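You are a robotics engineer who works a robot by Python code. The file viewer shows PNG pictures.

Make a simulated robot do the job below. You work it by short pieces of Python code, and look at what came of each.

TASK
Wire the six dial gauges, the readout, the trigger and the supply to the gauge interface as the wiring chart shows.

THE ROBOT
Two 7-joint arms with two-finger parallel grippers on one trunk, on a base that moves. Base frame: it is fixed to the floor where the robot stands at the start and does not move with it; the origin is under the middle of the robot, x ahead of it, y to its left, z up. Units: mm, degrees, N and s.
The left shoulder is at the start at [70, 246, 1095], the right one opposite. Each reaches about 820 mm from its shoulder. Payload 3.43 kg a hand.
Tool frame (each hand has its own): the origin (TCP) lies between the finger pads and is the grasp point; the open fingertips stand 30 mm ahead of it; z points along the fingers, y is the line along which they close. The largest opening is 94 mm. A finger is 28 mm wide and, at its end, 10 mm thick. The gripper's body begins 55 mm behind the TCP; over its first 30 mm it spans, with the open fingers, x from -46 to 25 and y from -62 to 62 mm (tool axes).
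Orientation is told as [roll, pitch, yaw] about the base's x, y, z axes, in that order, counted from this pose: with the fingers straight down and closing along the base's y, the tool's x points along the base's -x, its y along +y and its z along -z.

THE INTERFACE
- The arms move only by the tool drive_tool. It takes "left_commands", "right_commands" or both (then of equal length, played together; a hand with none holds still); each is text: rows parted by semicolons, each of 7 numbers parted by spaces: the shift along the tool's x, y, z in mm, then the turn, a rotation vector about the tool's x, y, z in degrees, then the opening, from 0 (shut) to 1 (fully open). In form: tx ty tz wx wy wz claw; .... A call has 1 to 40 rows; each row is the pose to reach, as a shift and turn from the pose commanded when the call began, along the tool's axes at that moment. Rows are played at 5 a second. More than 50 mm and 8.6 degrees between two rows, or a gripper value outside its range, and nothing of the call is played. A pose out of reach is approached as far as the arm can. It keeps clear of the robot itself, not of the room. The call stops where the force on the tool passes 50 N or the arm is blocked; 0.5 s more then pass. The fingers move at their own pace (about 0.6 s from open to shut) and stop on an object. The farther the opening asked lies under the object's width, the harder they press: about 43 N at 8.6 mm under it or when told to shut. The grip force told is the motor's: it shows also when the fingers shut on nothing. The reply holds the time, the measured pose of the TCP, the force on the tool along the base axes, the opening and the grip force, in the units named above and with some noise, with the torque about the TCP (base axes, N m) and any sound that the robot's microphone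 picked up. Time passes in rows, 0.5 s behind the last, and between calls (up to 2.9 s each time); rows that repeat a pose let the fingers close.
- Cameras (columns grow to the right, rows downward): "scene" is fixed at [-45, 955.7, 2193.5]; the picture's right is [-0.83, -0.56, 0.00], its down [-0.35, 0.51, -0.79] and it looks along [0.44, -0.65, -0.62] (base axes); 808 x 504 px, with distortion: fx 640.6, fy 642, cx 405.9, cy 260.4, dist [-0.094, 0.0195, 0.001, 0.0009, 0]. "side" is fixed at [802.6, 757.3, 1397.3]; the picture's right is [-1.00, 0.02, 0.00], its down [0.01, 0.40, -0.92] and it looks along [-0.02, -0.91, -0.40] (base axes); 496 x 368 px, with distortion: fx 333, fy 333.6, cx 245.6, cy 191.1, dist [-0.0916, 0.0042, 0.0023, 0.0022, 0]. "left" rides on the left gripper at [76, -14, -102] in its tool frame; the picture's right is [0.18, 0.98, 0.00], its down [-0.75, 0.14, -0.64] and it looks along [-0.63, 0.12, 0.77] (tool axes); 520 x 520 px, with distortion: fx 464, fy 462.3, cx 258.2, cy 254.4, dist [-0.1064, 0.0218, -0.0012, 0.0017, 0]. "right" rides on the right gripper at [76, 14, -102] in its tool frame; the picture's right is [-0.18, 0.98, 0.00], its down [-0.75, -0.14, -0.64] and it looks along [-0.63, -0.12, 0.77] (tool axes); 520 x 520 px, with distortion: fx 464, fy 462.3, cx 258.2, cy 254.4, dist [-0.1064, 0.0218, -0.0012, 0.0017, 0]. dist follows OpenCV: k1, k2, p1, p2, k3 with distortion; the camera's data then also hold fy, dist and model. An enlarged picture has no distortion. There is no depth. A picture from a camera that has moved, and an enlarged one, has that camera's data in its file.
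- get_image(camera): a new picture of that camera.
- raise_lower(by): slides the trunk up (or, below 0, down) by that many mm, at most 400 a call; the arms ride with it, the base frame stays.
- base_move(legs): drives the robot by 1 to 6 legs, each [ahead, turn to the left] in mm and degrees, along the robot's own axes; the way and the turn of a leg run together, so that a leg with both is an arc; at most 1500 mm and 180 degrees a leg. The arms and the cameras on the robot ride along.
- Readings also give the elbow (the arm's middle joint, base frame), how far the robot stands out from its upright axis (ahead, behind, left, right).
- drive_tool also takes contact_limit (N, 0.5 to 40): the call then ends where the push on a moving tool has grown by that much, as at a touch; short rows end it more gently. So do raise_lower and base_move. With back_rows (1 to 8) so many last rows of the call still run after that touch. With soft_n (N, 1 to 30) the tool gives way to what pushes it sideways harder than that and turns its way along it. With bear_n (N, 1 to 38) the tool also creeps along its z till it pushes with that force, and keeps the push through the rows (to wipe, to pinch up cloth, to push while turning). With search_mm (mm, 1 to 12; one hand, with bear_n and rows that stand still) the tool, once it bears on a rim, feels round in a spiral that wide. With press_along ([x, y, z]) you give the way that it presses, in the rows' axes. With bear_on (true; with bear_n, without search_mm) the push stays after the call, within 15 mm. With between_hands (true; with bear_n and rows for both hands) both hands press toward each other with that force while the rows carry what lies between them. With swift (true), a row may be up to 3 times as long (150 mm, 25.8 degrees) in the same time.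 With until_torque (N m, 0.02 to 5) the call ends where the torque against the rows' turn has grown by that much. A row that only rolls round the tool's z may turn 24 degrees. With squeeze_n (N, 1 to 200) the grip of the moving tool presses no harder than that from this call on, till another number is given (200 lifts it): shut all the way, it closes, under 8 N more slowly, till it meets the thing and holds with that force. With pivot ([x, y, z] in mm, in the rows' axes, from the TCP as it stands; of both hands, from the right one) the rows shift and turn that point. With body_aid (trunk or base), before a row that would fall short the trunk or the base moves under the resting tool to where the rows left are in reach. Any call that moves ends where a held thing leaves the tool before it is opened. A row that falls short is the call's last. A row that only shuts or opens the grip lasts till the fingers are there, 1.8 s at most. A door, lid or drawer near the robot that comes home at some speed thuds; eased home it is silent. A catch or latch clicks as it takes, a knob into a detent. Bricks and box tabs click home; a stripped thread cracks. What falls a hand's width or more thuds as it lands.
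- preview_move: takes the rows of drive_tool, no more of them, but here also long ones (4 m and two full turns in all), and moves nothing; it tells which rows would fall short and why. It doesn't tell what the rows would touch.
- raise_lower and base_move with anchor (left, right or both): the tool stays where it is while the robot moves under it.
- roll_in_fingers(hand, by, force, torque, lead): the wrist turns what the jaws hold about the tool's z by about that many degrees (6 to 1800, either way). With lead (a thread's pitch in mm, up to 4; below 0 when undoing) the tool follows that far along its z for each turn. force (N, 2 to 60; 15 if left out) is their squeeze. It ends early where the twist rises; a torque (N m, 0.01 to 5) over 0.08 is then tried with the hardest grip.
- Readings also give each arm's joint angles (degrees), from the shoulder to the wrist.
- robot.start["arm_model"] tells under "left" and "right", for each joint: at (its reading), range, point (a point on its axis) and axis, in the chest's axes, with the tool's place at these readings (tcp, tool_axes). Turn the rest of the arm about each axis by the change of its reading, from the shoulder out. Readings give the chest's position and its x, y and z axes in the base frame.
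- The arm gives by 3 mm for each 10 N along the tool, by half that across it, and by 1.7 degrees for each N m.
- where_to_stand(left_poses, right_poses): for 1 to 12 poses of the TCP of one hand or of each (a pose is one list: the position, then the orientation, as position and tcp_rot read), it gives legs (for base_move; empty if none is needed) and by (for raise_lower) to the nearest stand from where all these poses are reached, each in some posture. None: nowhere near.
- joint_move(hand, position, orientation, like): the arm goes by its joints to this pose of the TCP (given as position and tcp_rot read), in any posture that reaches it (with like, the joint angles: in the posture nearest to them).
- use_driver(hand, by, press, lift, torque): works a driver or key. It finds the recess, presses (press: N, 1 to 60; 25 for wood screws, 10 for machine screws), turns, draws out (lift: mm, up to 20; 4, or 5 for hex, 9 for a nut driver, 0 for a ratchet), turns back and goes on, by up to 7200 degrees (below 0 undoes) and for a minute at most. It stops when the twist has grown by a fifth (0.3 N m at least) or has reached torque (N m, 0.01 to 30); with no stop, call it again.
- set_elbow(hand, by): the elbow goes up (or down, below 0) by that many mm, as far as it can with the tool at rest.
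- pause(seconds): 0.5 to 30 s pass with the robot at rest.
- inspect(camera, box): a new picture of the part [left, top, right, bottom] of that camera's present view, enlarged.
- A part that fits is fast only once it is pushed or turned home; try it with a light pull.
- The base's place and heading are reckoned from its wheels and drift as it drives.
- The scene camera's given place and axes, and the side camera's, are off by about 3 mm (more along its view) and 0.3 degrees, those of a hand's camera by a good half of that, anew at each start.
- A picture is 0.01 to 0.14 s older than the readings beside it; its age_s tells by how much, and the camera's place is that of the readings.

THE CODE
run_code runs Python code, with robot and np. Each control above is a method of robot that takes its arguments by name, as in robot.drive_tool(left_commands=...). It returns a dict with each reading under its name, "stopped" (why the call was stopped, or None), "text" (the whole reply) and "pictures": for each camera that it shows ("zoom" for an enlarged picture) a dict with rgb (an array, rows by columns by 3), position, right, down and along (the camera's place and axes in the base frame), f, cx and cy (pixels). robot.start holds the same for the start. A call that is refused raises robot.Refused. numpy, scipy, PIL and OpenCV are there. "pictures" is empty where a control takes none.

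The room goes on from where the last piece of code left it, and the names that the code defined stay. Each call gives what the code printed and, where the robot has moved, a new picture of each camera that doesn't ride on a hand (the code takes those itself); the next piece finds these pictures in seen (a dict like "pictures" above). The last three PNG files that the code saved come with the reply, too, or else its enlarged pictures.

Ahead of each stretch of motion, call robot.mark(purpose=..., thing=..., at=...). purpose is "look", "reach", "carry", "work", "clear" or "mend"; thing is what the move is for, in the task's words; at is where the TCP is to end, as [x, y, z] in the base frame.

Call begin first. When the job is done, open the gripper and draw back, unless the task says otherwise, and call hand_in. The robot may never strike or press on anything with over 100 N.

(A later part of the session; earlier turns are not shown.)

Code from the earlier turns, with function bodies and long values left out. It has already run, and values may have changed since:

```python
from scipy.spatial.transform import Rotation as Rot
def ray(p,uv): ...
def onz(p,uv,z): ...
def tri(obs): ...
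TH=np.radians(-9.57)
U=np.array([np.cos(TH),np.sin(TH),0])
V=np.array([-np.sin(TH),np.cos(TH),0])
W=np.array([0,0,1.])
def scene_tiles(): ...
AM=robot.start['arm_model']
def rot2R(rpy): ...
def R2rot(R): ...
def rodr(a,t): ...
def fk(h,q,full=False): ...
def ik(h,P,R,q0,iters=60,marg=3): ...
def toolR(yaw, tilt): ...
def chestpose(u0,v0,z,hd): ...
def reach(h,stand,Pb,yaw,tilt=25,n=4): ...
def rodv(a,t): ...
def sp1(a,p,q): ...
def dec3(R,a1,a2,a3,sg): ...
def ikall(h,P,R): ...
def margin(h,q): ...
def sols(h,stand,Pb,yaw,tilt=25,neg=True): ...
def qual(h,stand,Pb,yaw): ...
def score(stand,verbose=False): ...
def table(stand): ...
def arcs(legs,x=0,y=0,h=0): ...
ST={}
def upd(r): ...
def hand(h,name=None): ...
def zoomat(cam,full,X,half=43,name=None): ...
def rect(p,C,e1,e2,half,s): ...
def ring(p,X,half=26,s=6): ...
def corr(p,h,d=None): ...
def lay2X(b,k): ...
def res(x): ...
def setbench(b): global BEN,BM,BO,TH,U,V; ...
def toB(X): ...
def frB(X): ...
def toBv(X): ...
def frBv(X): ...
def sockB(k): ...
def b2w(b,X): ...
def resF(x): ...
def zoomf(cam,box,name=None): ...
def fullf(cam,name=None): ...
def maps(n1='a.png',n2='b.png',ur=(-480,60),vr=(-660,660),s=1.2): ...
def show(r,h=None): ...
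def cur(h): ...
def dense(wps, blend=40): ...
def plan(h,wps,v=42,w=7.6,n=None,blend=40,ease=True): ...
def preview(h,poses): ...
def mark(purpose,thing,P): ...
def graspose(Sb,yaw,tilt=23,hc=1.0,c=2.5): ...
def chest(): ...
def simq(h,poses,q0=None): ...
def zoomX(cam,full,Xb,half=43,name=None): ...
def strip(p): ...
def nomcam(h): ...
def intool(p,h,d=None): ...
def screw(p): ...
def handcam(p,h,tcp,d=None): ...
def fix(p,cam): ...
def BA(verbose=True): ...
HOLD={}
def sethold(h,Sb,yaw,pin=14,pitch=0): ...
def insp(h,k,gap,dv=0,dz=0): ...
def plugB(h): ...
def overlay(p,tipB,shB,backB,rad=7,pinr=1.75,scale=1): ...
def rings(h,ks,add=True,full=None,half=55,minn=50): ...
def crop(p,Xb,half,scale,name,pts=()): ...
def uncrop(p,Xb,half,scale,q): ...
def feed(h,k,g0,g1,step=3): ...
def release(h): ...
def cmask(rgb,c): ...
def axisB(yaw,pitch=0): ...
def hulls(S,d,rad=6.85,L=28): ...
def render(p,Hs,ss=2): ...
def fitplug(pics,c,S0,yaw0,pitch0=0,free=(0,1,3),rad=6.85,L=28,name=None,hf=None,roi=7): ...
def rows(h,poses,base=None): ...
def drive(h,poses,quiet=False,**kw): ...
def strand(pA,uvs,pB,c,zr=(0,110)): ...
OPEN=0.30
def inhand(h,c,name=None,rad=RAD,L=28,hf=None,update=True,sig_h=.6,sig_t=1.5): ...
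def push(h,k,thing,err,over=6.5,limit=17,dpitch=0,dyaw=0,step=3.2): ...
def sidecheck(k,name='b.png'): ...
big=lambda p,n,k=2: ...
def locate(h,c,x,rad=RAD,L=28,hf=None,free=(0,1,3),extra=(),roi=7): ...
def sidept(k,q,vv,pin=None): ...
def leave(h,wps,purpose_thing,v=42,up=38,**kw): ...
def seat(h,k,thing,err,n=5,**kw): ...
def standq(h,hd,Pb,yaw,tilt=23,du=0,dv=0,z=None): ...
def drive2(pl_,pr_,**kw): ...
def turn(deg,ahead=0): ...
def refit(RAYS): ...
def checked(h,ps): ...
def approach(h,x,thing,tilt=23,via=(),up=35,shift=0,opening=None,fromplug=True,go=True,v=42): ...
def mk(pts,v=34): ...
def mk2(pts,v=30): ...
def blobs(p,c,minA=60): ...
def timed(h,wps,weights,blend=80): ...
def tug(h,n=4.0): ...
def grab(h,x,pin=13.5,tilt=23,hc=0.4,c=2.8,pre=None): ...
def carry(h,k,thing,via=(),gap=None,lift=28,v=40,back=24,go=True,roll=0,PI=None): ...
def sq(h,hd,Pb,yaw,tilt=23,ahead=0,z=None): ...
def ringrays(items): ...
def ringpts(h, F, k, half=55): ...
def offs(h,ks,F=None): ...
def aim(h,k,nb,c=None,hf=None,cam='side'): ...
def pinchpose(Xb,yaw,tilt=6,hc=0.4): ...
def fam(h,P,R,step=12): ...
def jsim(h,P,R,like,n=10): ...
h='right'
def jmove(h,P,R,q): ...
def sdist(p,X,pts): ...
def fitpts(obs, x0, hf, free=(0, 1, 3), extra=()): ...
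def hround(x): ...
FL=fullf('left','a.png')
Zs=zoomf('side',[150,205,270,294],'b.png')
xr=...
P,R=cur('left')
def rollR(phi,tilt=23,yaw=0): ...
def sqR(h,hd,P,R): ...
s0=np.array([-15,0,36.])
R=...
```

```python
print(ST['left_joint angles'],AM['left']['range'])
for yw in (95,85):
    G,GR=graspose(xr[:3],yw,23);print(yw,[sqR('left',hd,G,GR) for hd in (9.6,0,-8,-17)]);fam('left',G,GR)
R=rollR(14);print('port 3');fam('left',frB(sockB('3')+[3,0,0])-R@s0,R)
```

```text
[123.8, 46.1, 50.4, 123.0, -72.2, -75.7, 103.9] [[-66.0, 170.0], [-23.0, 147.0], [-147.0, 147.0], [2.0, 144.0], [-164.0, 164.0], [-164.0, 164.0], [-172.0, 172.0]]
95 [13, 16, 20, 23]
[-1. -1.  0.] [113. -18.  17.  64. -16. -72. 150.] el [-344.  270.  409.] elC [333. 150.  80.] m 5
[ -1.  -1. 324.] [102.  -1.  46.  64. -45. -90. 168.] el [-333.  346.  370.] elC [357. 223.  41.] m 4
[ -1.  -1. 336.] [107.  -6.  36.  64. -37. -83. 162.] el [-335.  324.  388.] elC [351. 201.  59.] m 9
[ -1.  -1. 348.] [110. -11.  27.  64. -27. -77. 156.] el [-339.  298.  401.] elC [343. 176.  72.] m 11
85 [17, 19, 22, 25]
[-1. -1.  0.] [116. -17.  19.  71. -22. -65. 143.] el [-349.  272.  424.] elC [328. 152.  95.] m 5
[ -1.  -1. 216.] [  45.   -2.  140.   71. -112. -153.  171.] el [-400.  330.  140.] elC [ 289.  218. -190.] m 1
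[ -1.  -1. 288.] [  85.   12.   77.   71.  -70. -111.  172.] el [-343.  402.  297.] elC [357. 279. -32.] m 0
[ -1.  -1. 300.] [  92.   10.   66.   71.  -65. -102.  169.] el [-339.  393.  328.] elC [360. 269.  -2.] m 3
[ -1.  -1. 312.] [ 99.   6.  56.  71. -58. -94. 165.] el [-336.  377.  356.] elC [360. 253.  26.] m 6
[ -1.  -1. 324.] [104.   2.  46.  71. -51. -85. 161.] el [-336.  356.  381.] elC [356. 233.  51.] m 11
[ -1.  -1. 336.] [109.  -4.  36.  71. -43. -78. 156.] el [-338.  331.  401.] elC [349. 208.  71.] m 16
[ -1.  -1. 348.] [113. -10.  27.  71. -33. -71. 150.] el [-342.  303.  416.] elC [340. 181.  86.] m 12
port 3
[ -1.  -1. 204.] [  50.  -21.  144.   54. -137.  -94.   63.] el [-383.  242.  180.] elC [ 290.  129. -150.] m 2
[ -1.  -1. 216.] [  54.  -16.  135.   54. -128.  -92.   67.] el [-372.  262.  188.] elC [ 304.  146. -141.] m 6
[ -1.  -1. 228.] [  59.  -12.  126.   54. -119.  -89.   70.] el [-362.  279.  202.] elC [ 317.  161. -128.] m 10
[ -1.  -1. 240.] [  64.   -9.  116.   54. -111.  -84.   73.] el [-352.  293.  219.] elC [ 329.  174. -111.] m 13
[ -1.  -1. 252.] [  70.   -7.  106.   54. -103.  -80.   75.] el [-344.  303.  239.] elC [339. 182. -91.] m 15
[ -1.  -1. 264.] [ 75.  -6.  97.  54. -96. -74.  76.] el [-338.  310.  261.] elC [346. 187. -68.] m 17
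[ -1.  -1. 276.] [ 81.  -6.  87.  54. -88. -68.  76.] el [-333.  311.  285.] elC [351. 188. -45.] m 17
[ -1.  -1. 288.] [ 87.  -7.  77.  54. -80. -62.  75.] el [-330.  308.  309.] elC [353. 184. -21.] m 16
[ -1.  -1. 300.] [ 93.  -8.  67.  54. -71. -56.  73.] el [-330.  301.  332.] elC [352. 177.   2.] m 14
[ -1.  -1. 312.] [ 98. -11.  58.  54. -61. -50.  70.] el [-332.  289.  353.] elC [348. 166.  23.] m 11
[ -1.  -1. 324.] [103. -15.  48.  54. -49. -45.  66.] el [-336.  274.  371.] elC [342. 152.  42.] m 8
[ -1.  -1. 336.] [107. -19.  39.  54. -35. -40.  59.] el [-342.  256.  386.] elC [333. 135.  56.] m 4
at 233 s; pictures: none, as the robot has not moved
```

```python
Zg=zoomf('side',[255,160,325,212],'a.png')
for uv in [(230,262),(375,243),(215,225),(345,215)]: print(uv,toB(onz(Zg,uv,BO[2]+4)))
TP={}
def gp(S,yw,t=23): return graspose(np.array(list(S)+[6.3]),yw,t)
def ip(k,phi=0): R=rollR(phi);return frB(sockB(k)+[3,0,0])-R@s0,R
TP={'R1':gp((-99,280),95),'3':ip('3',14),'B1':gp((-330,-20),-130),'B2':gp((-389,17),-161),'B':ip('B'),'1':ip('1'),'g1':gp((-343,385),-140),'g2':gp((-377,425),-140),'C':ip('C'),'5':ip('5',14),'gr1':gp((-386,-75),98),'gr2':gp((-437,-105),108),'RO':ip('READOUT'),'DATA':ip('DATA')}
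def sqR(h,hd,P,R,ahead=0,dz=0):
    c,_=chest();Rz=Rot.from_euler('z',np.degrees(TH)+hd,degrees=True).as_matrix();c=c+Rz[:,0]*ahead+[0,0,dz]
    q,E,b=ikall(h,Rz.T@(P-c),Rz.T@R)
    if not len(q): return -99
    Eb=toB(E@Rz.T+c);m=np.minimum(margin(h,q),q[:,3]-20)-100*(Eb[:,2]<140)-100*(q[:,5]>0);return int(m.max())
print(' '*14,' '.join('%4s'%k for k in TP))
for dz in (0,-60,60):
  for ah in (0,-40):
    for hd in (-8,-13,-18,-24): print('%4d %4d %4d'%(dz,ah,hd),' '.join('%4d'%sqR('left',hd,*TP[k],ah,dz) for k in TP))
print(ST['chest position'],toB(ST['chest position']),ST.get('robot x, y, heading'),[k for k in ST])
```

```text
(230, 262) [-339.5 -144.3    4. ]
(375, 243) [-417.3 -181.2    4. ]
(215, 225) [-329.7 -192.3    4. ]
(345, 215) [-401.5 -217.3    4. ]
                 R1    3   B1   B2    B    1   g1   g2    C    5  gr1  gr2   RO DATA
   0    0   -8   20   49   28   25   44   53   17   16   46   30    6  -99   56   54
   0    0  -13   20   53   24   20   39   47   15   14   40   39   12    5   52   48
   0    0  -18   23   47   19   16   35   41   13   13   35   48   18   11   49   42
   0    0  -24   26   40   14   11   30   35   12   13   30   54   25   17   43   35
   0  -40   -8   20   44   36   32   55   53   24   22   57   23    6  -99   56   50
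   0  -40  -13   22   52   31   28   49   58   21   19   51   33   12    5   61   58
   0  -40  -18   25   58   27   23   44   52   18   17   45   42   17   10   43   53
   0  -40  -24   27   50   21   18   38   45   15   15   39   53   24   17   46   45
 -60    0   -8   21   50   25   21   42   51   14   12   44   31    6  -99   54   54
 -60    0  -13   22   51   20   17   37   45   11   11   39   40   12    5   34   48
 -60    0  -18   24   45   15   12   33   39    9    9   33   49   18   10   47   42
 -60    0  -24   26   38   10    7   28   33    8    9   28   52   25   17   37   35
 -60  -40   -8   21   45   33   29   53   54   21   19   55   25    6    0   58   49
 -60  -40  -13   23   53   28   24   47   56   17   16   49   34   12    5   60   58
 -60  -40  -18   25   56   23   20   42   50   14   13   43   43   18   11   37   53
 -60  -40  -24   28   48   18   15   36   43   12   12   37   54   24   17   44   46
  60    0   -8   19   47   34   30   48   56   23   22   50   28    6  -99   60   54
  60    0  -13   20   56   29   26   43   51   21   20   44   37   12    5   56   49
  60    0  -18   23   51   25   22   39   45   19   19   39   46   17   10   53   44
  60    0  -24   25   44   19   17   34   39   18   19   34   56   24   17   48   37
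  60  -40   -8   20   42   41   38   59   51   30   28   61   20    5  -99   52   49
  60  -40  -13   21   50   37   33   53   59   26   25   55   30   11    4   57   57
  60  -40  -18   25   59   32   29   48   56   24   23   49   40   16    9   61   54
  60  -40  -24   26   55   27   24   42   49   21   21   43   50   23   16   50   47
[347.6, -124.2, 1190.0] [-645.2   64.   329.8] [343.1, -123.8, -0.2] ['stopped', 'text', 'time', 'left_position', 'left_tcp_rot', 'left_contact_force', 'left_wrist_torque', 'left_gripper_width', 'left_grasp_force', 'left_joint angles', 'left_elbow', 'right_position', 'right_tcp_rot', 'right_contact_force', 'right_wrist_torque', 'right_gripper_width', 'right_grasp_force', 'right_joint angles', 'right_elbow', 'trunk travel left (down, up)', 'robot x, y, heading', 'stands out', 'chest position', 'chest axes', "right joints allow a turn about the tool's z of", 'left_mean force', 'right_mean force', 'stopped in row 9 (right hand)', 'heard', 'left hand out of reach, approached as far as the arm can', "left joints allow a turn about the tool's z of"]
at 233 s; pictures: a.png
```

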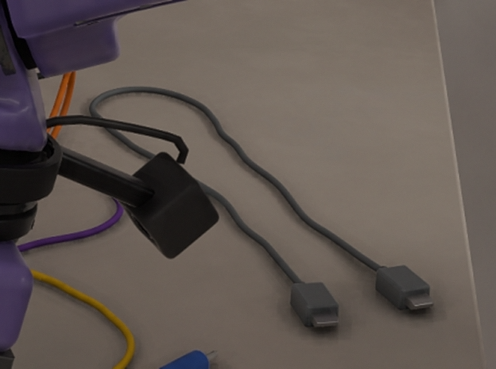

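```python
def sqL(h,leg,P,R):
    c,Rc_=chest();h0=np.arctan2(Rc_[1,0],Rc_[0,0]);a=np.radians(leg[1]);ch=leg[0]*np.sinc(a/2/np.pi)
    c=c+ch*np.array([np.cos(h0+a/2),np.sin(h0+a/2),0]);Rz=Rot.from_euler('z',h0+a).as_matrix()
    q,E,b=ikall(h,Rz.T@(P-c),Rz.T@R)
    if not len(q): return -99
    Eb=toB(E@Rz.T+c);m=np.minimum(margin(h,q),q[:,3]-20)-100*(Eb[:,2]<140)-100*(q[:,5]>0);return int(m.max())
for uv in [(325,318),(420,303),(305,285),(385,270)]: print(uv,toB(onz(Zg,uv,BO[2]+4)))
print(' '*9,' '.join('%4s'%k for k in TP))
for ah in (-40,-60,-80):
    for tn in (-26,-30,-34): print('%4d %4d'%(ah,tn),' '.join('%4d'%sqL('left',(ah,tn),*TP[k]) for k in TP))
print(ST['stands out'])
w=robot.where_to_stand(left_poses=[[float(x) for x in np.r_[TP[k][0],R2rot(TP[k][1])]] for k in ('R1','3','B1','B2','B','g1','g2','5','gr1','gr2','RO','DATA')]);print(w['text'])
```

```text
(325, 318) [-389.8  -83.1    4. ]
(420, 303) [-438.6 -108.3    4. ]
(305, 285) [-379.5 -121.3    4. ]
(385, 270) [-421.7 -146.5    4. ]
            R1    3   B1   B2    B    1   g1   g2    C    5  gr1  gr2   RO DATA
 -40  -26   24   59   28   24   47   54   20   19   48   40   17   10   60   55
 -40  -30   27   55   24   21   43   49   19   18   43   47   21   14   53   50
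 -40  -34   28   50   20   17   39   45   17   17   39   54   26   19   47   45
 -60  -26   25   56   31   28   52   60   24   22   53   37   17   10   57   60
 -60  -30   28   60   28   24   48   55   22   21   49   45   22   15   58   55
 -60  -34   29   55   24   20   44   50   20   20   45   52   27   20   51   50
 -80  -26   26   51   35   31   58   57   28   26   59   31   17   11   51   57
 -80  -30   28   57   31   27   53   60   25   24   54   39   22   16   55   61
 -80  -34   29   61   28   24   49   55   24   22   50   46   27   20   53   56
[528.0, 272.0, 514.0, 773.0]
legs: [[0.0, -30.0]]
by: 0.0
at 233 s; pictures: scene, side
```

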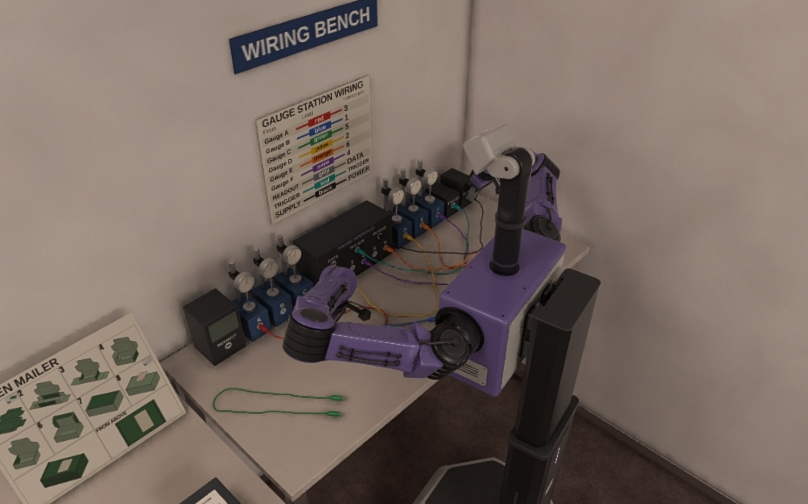

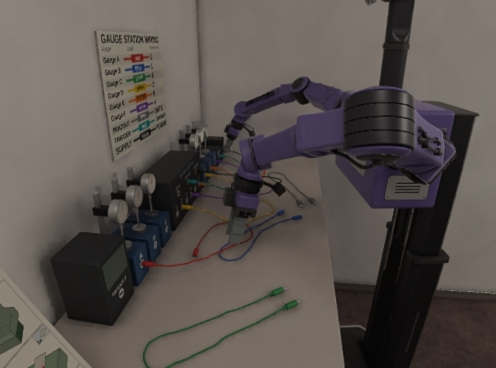

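```python
print('left pose after leg',sqL('left',(-70,-33),*cur('left')))
h='right'
ps=leave(h,[(frB([-140,-490,165]),toolR(-6,20),OPEN,70),(frB([-215,-380,195]),toolR(-15,14),OPEN)],None,v=44)
checked(h,ps)
mark('clear','black plug in SUPPLY',ps[-1][0]);r=drive(h,ps);print(r['stands out'])
sidecheck('SUPPLY','a.png');sidecheck('POWER','b.png')
```

```text
left pose after leg 7
11 every row is in reach
sim: unreachable [] maxstep 22 minmargin 0 qend [169.   8. -46. 124.  23. -35. -24.] elbow [-450. -214.  604.]
t=235.6 stop=None
 right: B[-214.6 -382.6  194.6] rpyB[  0.1 -13.9 -15. ] F_B[0.5 0.4 0. ] w=28.1 g=0.1 q=[170   9 -47 124  23 -35 -24] el[-452 -219  606]
  >> right joints allow a turn about the tool's z of: [220.0, -140.0]
[492.0, 272.0, 515.0, 565.0]
at 236 s; pictures: scene, side, a.png, b.png
```

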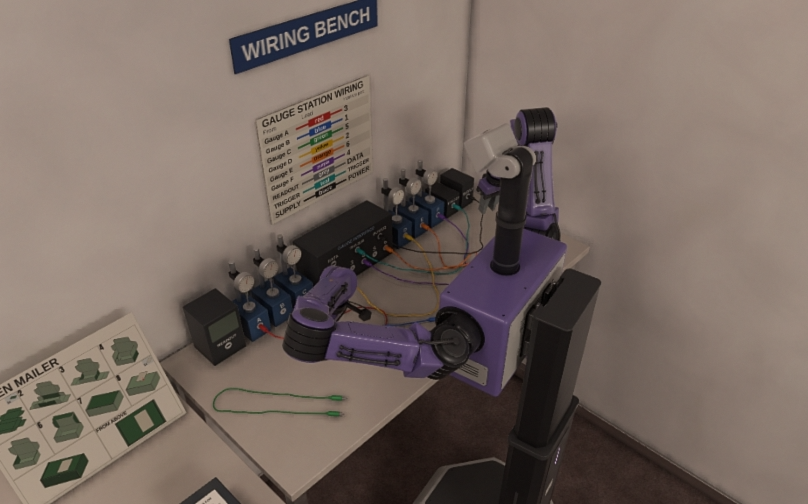

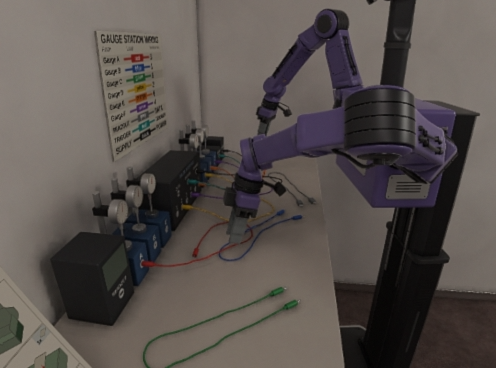

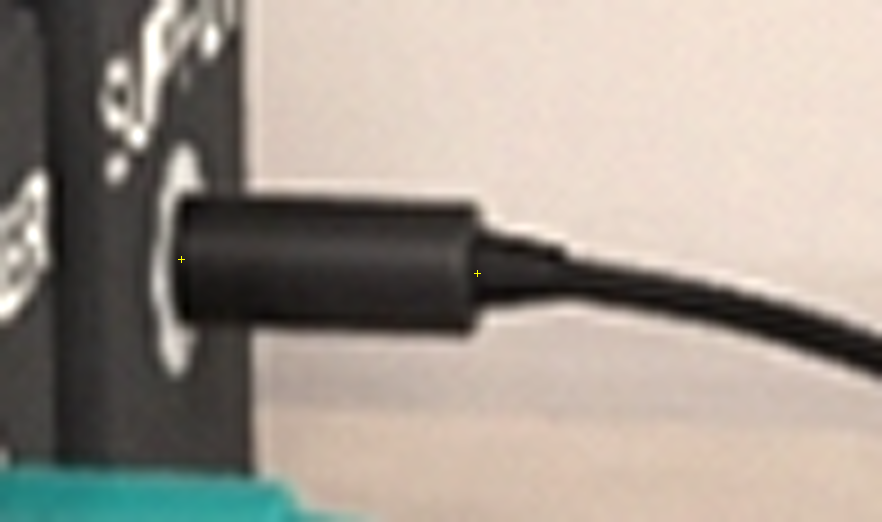

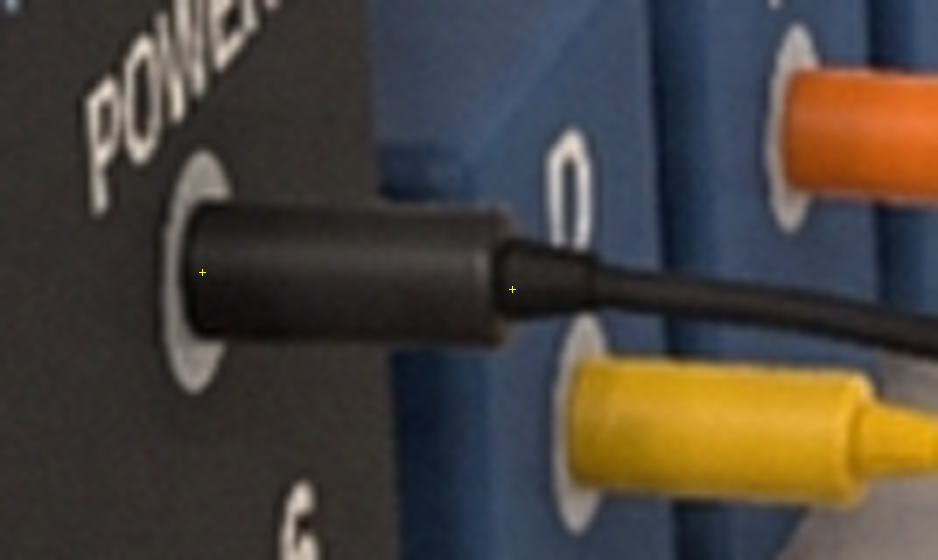

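```python
robot.mark(purpose='reach',thing='red plug for port 3 (base turns to a stand for the left arm)',at=[round(float(x),1) for x in TP['R1'][0]])
r=turn(-33,-70)
FL=fullf('left','a.png');FR=fullf('right','b.png')
```

```text
t=238.0 stop=None
 left: B[-224.    56.8  127.8] rpyB[  0.3 -14.9 -13. ] F_B[ 0.8 -0.3  0. ] w=28.0 g=0.0 q=[124  46  50 123 -73 -75 104] el[-310  377  435]
 right: B[-595.9 -537.9  194.6] rpyB[ -0.  -14.  -47.9] F_B[-0.3  0.8 -0.1] w=28.1 g=0.0 q=[170   9 -46 124  23 -35 -24] el[-708 -270  608]
[276.2, -100.9, -33.0] [-716.6   72.9  334. ]
at 238 s; pictures: scene, side, a.png, b.png
```

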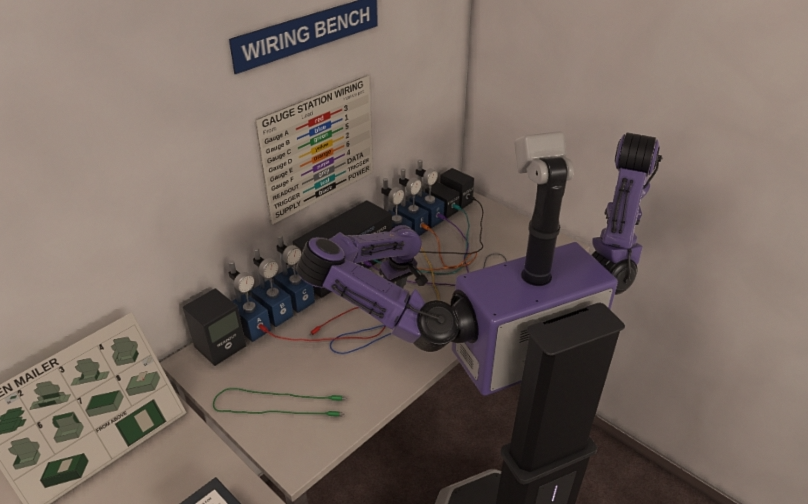

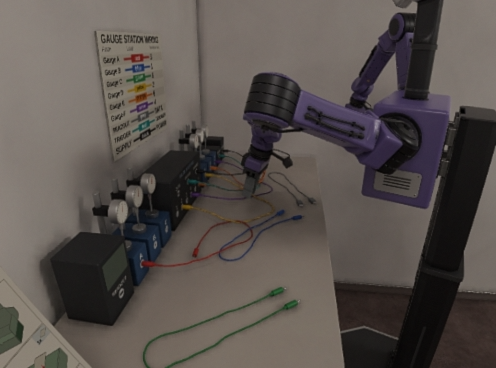

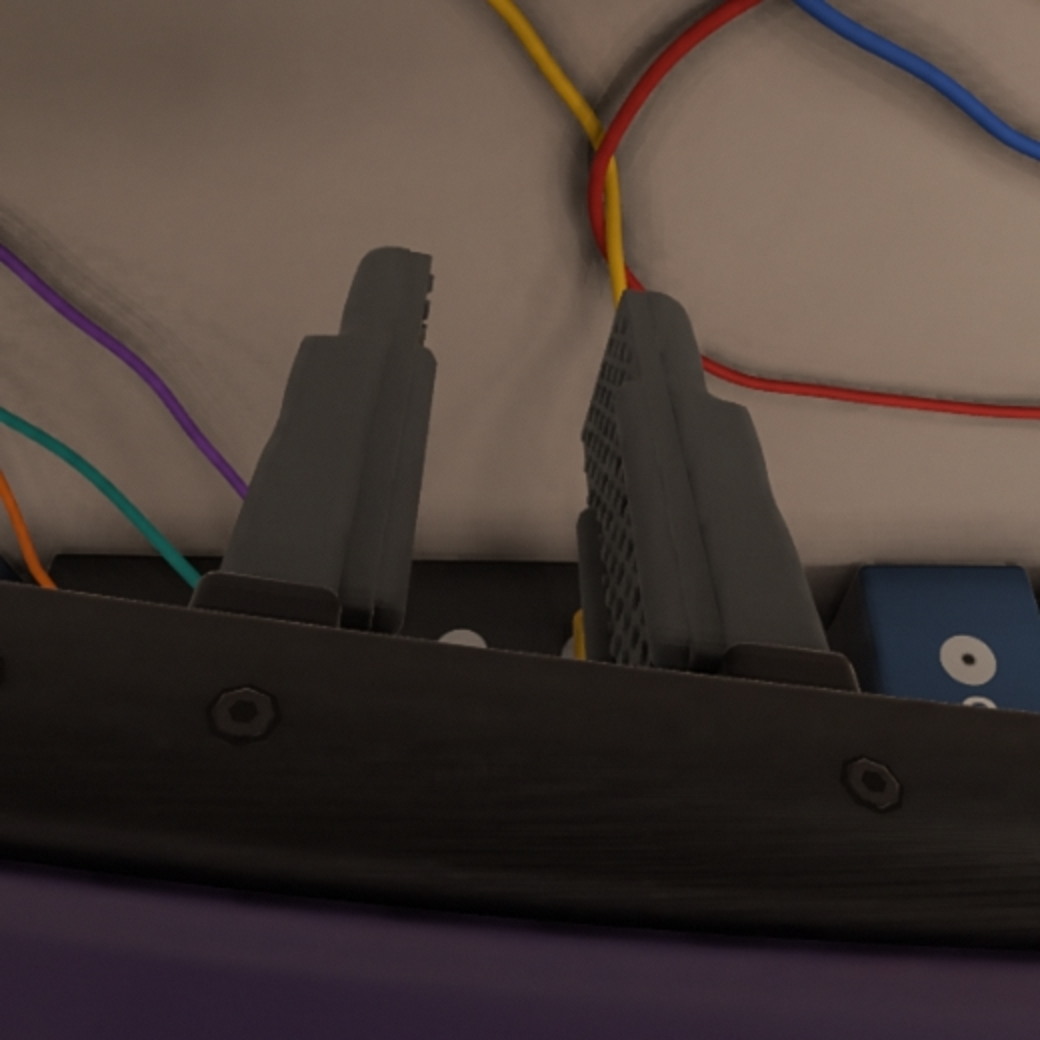

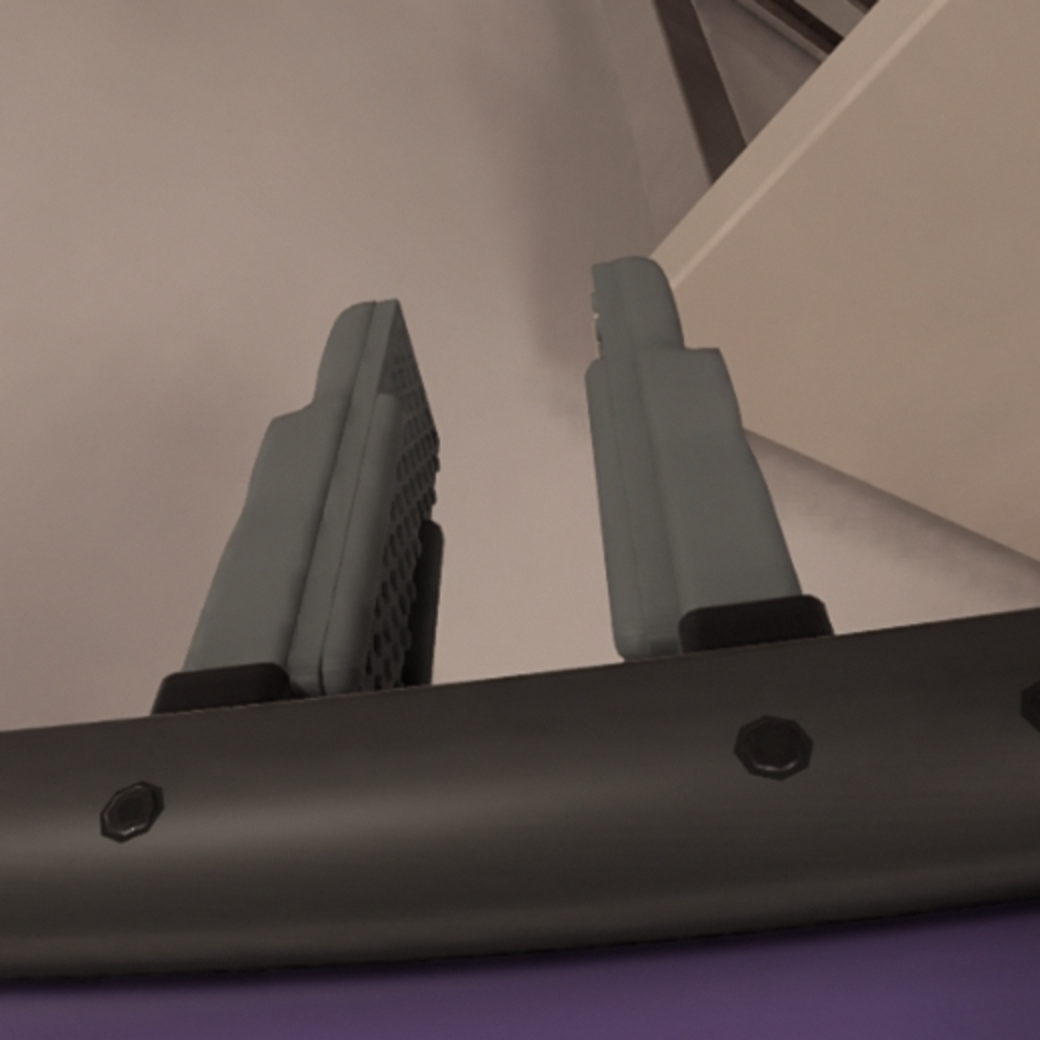

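```python
h='left'
RAYS=ringrays([('left',FL,'C')]);print(offs(h,['C','3'],FL))
ps=approach(h,xr,'red plug for port 3',via=[(-150,200,112,55,20)],fromplug=False,go=False)
for p in ps: print(toB(p[0]).round())
```

```text
C [ 0.  -2.6  1. ] 10.6 90 0.02
 offset [-2.27, -3.63, 2.13] {'C': (105, 105), '3': (0, 0)}
[-2.3 -3.6  2.1]
16 every row is in reach
sim: unreachable [] maxstep 6 minmargin 0 qend [125.  38.  21.  90. -46. -81. 171.] elbow [-299.  348.  445.]
[-220.   64.  127.]
[-213.   78.  125.]
[-205.   94.  124.]
[-197.  110.  122.]
[-188.  126.  120.]
[-180.  142.  118.]
[-172.  157.  117.]
[-164.  172.  115.]
[-157.  185.  112.]
[-148.  197.  108.]
[-137.  211.  101.]
[-127.  223.   93.]
[-117.  233.   85.]
[-107.  243.   77.]
[-100.  250.   71.]
[-97. 253.  69.]
at 238 s; pictures: scene, side, 720_zoom.png, 721_zoom.png, 722_zoom.png
```

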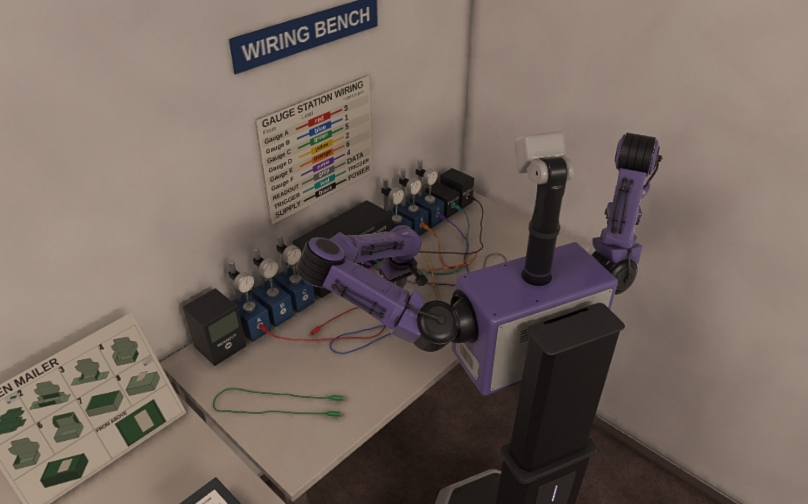

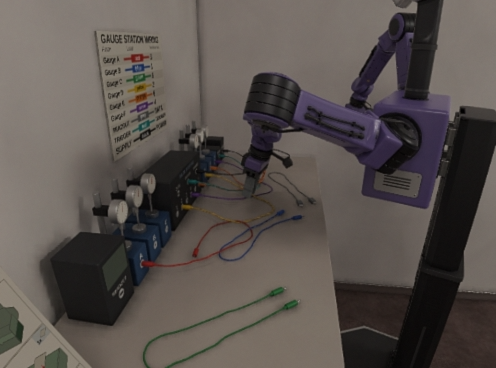

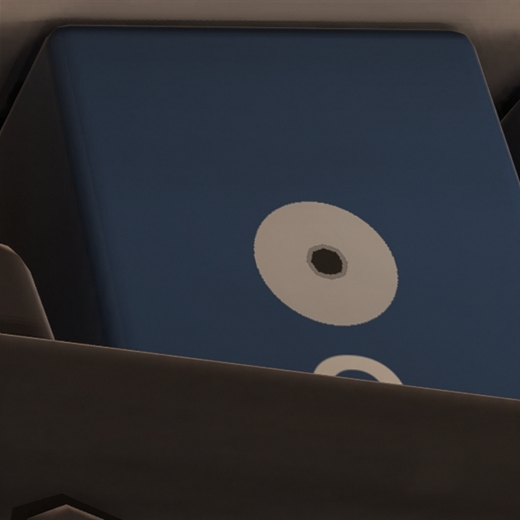

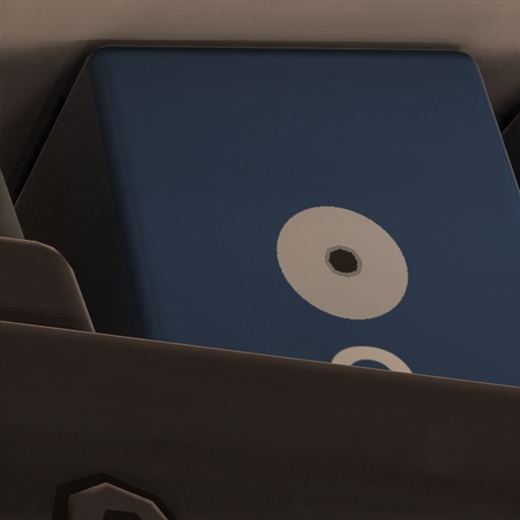

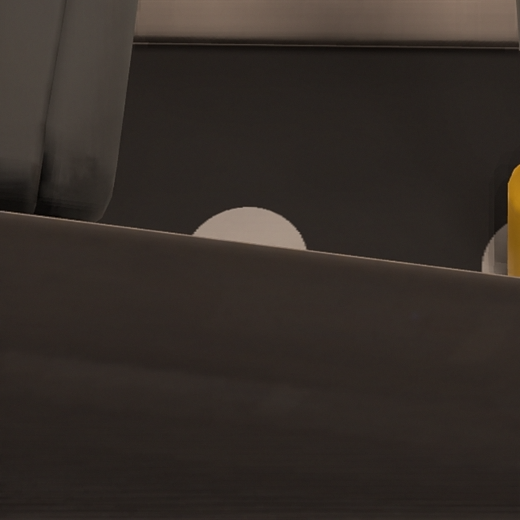

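```python
b=BEN.copy();b[:2]+=(1.5*U-2.0*V)[:2];setbench(b)
G,GR=graspose(xr[:3],95,23);fam('left',G,GR)
ps=plan(h,[(frB([-150,200,112]),toolR(55,20),OPEN,70),(G+W*35,GR,OPEN,5),(G,GR,OPEN)]);checked(h,ps)
```

```text
[-1. -1.  0.] [123.  14.  -2.  87. -24. -57. 150.] el [-300.  244.  463.] elC [321. 317. 129.] m 21
[-1. -1. 12.] [122.   5. -10.  87. -10. -52. 140.] el [-308.  205.  464.] elC [329. 278. 129.] m 28
[-1. -1. 24.] [120.  -3. -18.  87.   7. -50. 128.] el [-318.  166.  456.] elC [334. 239. 122.] m 19
[-1. -1. 36.] [117. -11. -27.  87.  24. -50. 117.] el [-329.  131.  440.] elC [337. 202. 106.] m 11
[-1. -1. 48.] [112. -19. -36.  87.  42. -53. 108.] el [-342.  100.  418.] elC [338. 169.  83.] m 4
[ -1.  -1. 144.] [  41.  -23. -139.   87.  158. -125.  119.] el [-413.  113.  141.] elC [ 267.  153. -193.] m 0
[ -1.  -1. 252.] [  44.   50.  134.   87.  -75. -145. -163.] el [-336.  408.  202.] elC [ 224.  455. -132.] m 9
[ -1.  -1. 264.] [  55.   55.  117.   87.  -73. -133. -167.] el [-324.  419.  239.] elC [231. 469. -95.] m 5
[ -1.  -1. 276.] [  71.   58.   96.   87.  -70. -122. -170.] el [-313.  421.  278.] elC [240. 475. -57.] m 1
[ -1.  -1. 336.] [121.  31.  16.  87. -44. -72. 166.] el [-291.  319.  439.] elC [300. 390. 105.] m 5
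[ -1.  -1. 348.] [123.  23.   7.  87. -35. -64. 159.] el [-294.  283.  455.] elC [311. 355. 121.] m 13
17 every row is in reach
sim: unreachable [] maxstep 6 minmargin 0 qend [120.  34.  19.  87. -47. -75. 169.] elbow [-290.  331.  432.]
at 238 s; pictures: scene, side
```

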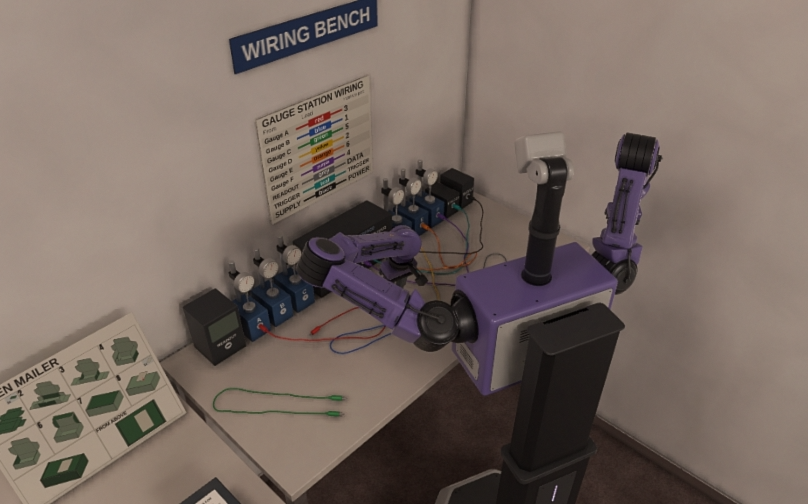

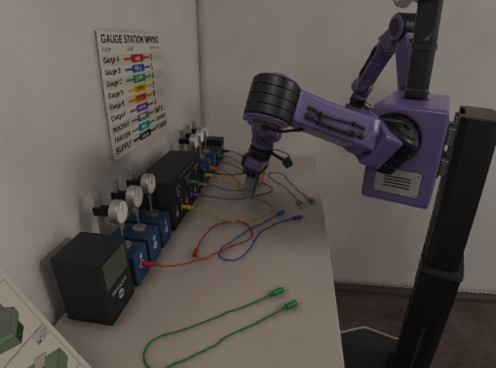

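```python
x2=xr.copy();x2[3]=92
r=approach(h,x2,'red plug for port 3',via=[(-150,200,112,58,20)],fromplug=False,opening=.28)
xr=locate(h,'red',xr,rad=6.27)
```

```text
16 every row is in reach
sim: unreachable [] maxstep 6 minmargin 1 qend [124.  40.  24.  91. -50. -83. 171.] elbow [-301.  360.  438.]
t=241.9 stop=None
 left: B[-97.8 253.3  67.8] rpyB[  0.  -23.2  92. ] F_B[ 0.2  0.1 -0.4] w=27.1 g=0.1 q=[124  39  23  91 -49 -82 170] el[-302  355  437]
  >> left joints allow a turn about the tool's z of: [360.0, -70.0]
target [-98.4 253.2  69.1]
fit red shoulder [-101.68, 281.38, 6.3] yaw 95.6 pitch 0.0 cost 7.1
at 242 s; pictures: scene, side, a.png, b.png
```

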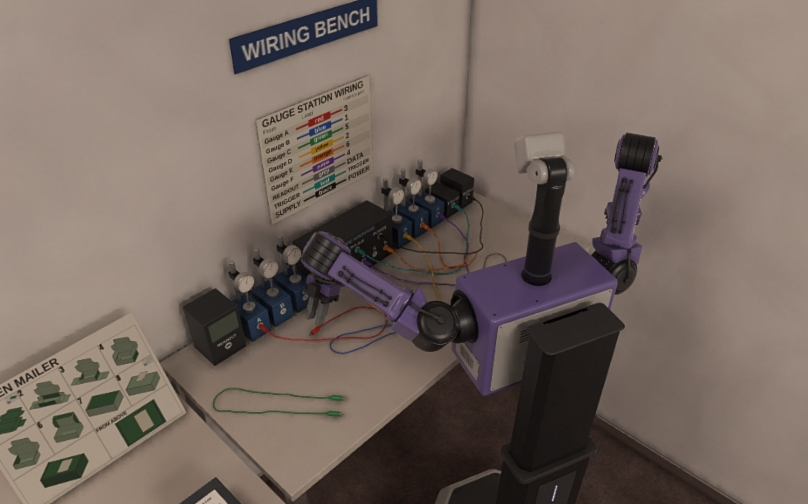

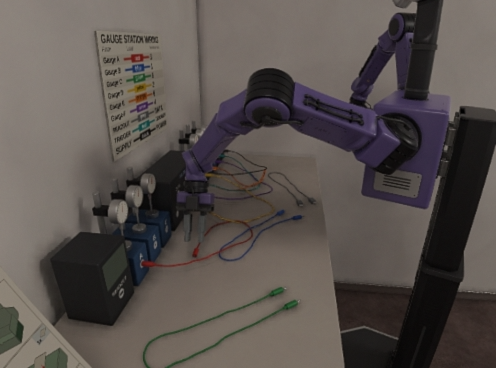

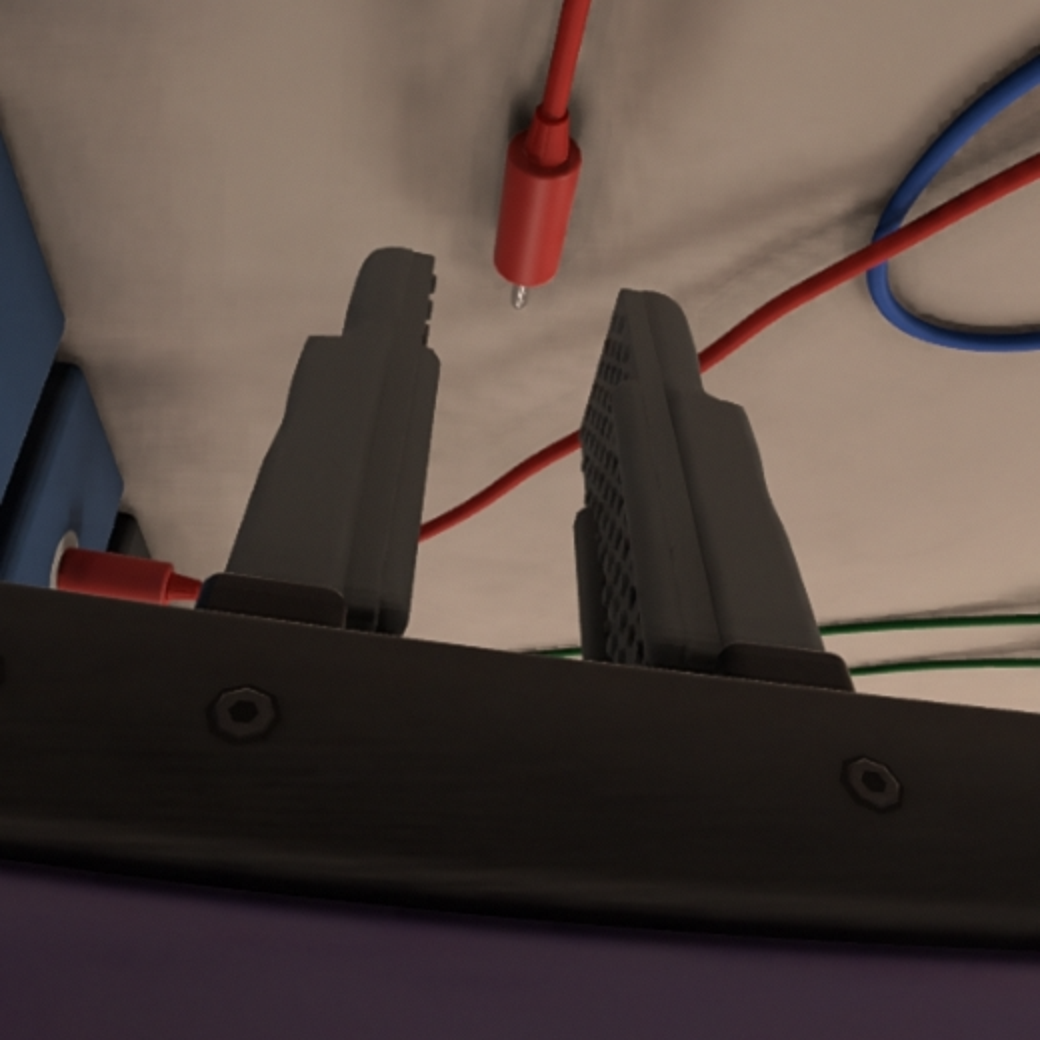

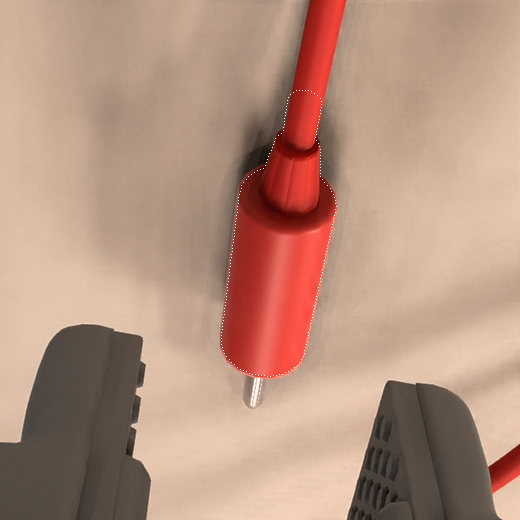

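```python
def insp(h,k,gap,dv=0,dz=0):
    H=HOLD[h];R=rollR(H.get('roll',0),H['tilt']);return frB(sockB(k)+[-gap,dv,dz])-R@H['s'],R
x2=np.array([-100.8,281.4,6.3,92,0]);G,GR=graspose(x2[:3],92,23,.4,2.8);d=frBv(axisB(92))
r=grab(h,x2,pin=13.5,pre=[(G-d*7+W*12,GR,.26,8)])
F=fullf(h,'a.png')
HOLD[h]['roll']=14
tl=HOLD[h]['tilt'];P,R=cur(h);PI,RI=insp(h,'3',23.5)
ps=plan(h,[(P+W*26-d*12,toolR(89,tl),0,14),(frB([-118,200,112]),toolR(66,tl),0,50),(frB([-122,95,135]),rollR(6,tl,26),0,50),(frB([-85,42,100]),rollR(13,tl,5),0,25),(PI,RI,0)],v=38);checked(h,ps)
for p in ps: print(toB(p[0]).round(),toB(p[0]+p[1]@HOLD[h]['s']).round())
```

```text
down: err [-0.1 -1.  -0.1] Fz -0.4
t=244.3 stop=None
 left: B[-99.9 253.   33. ] rpyB[  0.  -23.2  92. ] F_B[-0.3 -0.2  0. ] w=11.1 g=42.4 q=[122  30  13  89 -45 -69 164] el[-293  315  447]
  >> left joints allow a turn about the tool's z of: [350.0, -70.0]
target [-99.8 254.   33.5]
in hand: shoulder [-15.6  -0.1  35.8] axis tilt 23.2 yaw off -0.0
15 every row is in reach
sim: unreachable [] maxstep 8 minmargin 10 qend [119.  27.  30.  90. -74. -33.  91.] elbow [-287.  288.  442.]
[-100.  246.   48.] [-100.  274.   22.]
[-103.  234.   68.] [-100.  262.   42.]
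[-109.  220.   86.] [-103.  248.   59.]
[-114.  204.  102.] [-104.  231.   75.]
[-118.  187.  112.] [-104.  212.   86.]
[-119.  171.  118.] [-102.  194.   91.]
[-120.  151.  123.] [-100.  171.   96.]
[-121.  132.  127.] [-98. 149. 100.]
[-120.  114.  129.] [-95. 127. 103.]
[-117.   97.  129.] [-90. 107. 102.]
[-108.   75.  121.] [-79.  80.  95.]
[-95.  57. 110.] [-66.  57.  83.]
[-80.  42.  96.] [-52.  38.  70.]
[-60.  34.  78.] [-32.  28.  52.]
[-52.  31.  71.] [-24.  25.  45.]
at 244 s; pictures: scene, side, a.png
```

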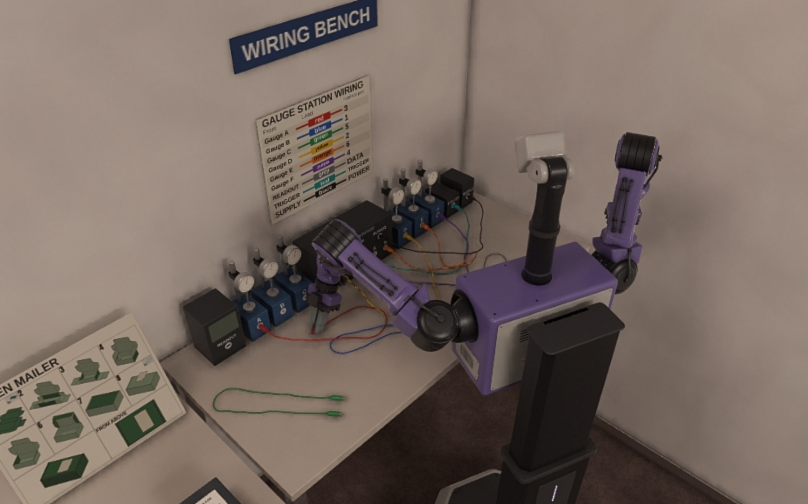

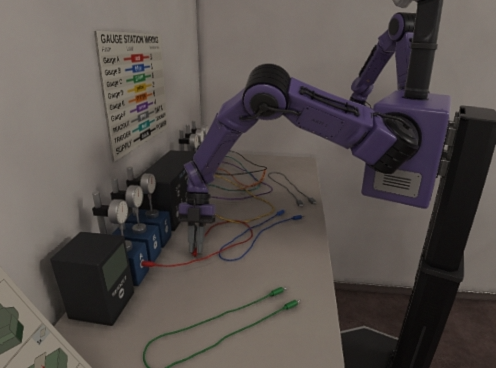

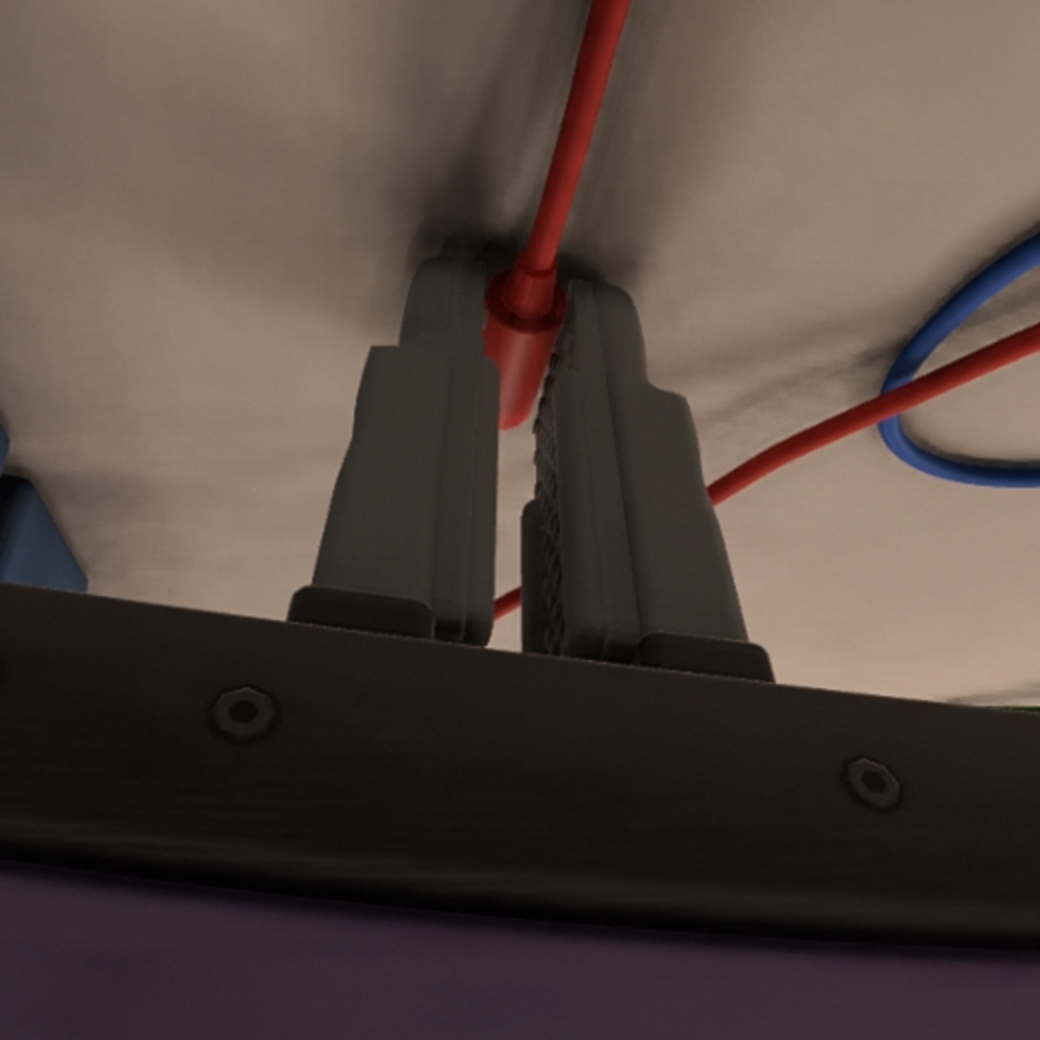

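```python
mark('carry','red plug to port 3',insp(h,'3',0)[0]);r=drive(h,ps);print(toB(PI),plugB(h))
err=aim(h,'3',['2','4','1'],'red')
Zc=zoomf('side',[165,165,285,254],'c.png')
```

```text
t=247.8 stop=None
 left: B[-52.9  32.4  72.2] rpyB[-15.4 -22.5   6. ] F_B[ 0.3  0.6 -0.8] w=11.1 g=43.4 q=[116  31  36  90 -78 -39  93] el[-282  308  428]
  >> left joints allow a turn about the tool's z of: [260.0, -190.0]
[-52.   31.5  70.9] (array([-10.9,  25.9,  46.4]), array([-24.4,  25.9,  46.3]), array([-52.4,  25.9,  46.3]))
 offset [-1.73, 0.12, 0.67] {'2': (1, 4), '4': (94, 94), '1': (89, 94), '3': (17, 17)}
inhand: fwd -3.0 up 0.0 pitch-up 0.1 y -0.13 cost 30
tip - hole by hand camera [-9.2  0.8  0.7]
px per mm: up [-0.7 -9.5] left [-3.1  4.5]
at 248 s; pictures: scene, side, a.png, b.png, c.png
```

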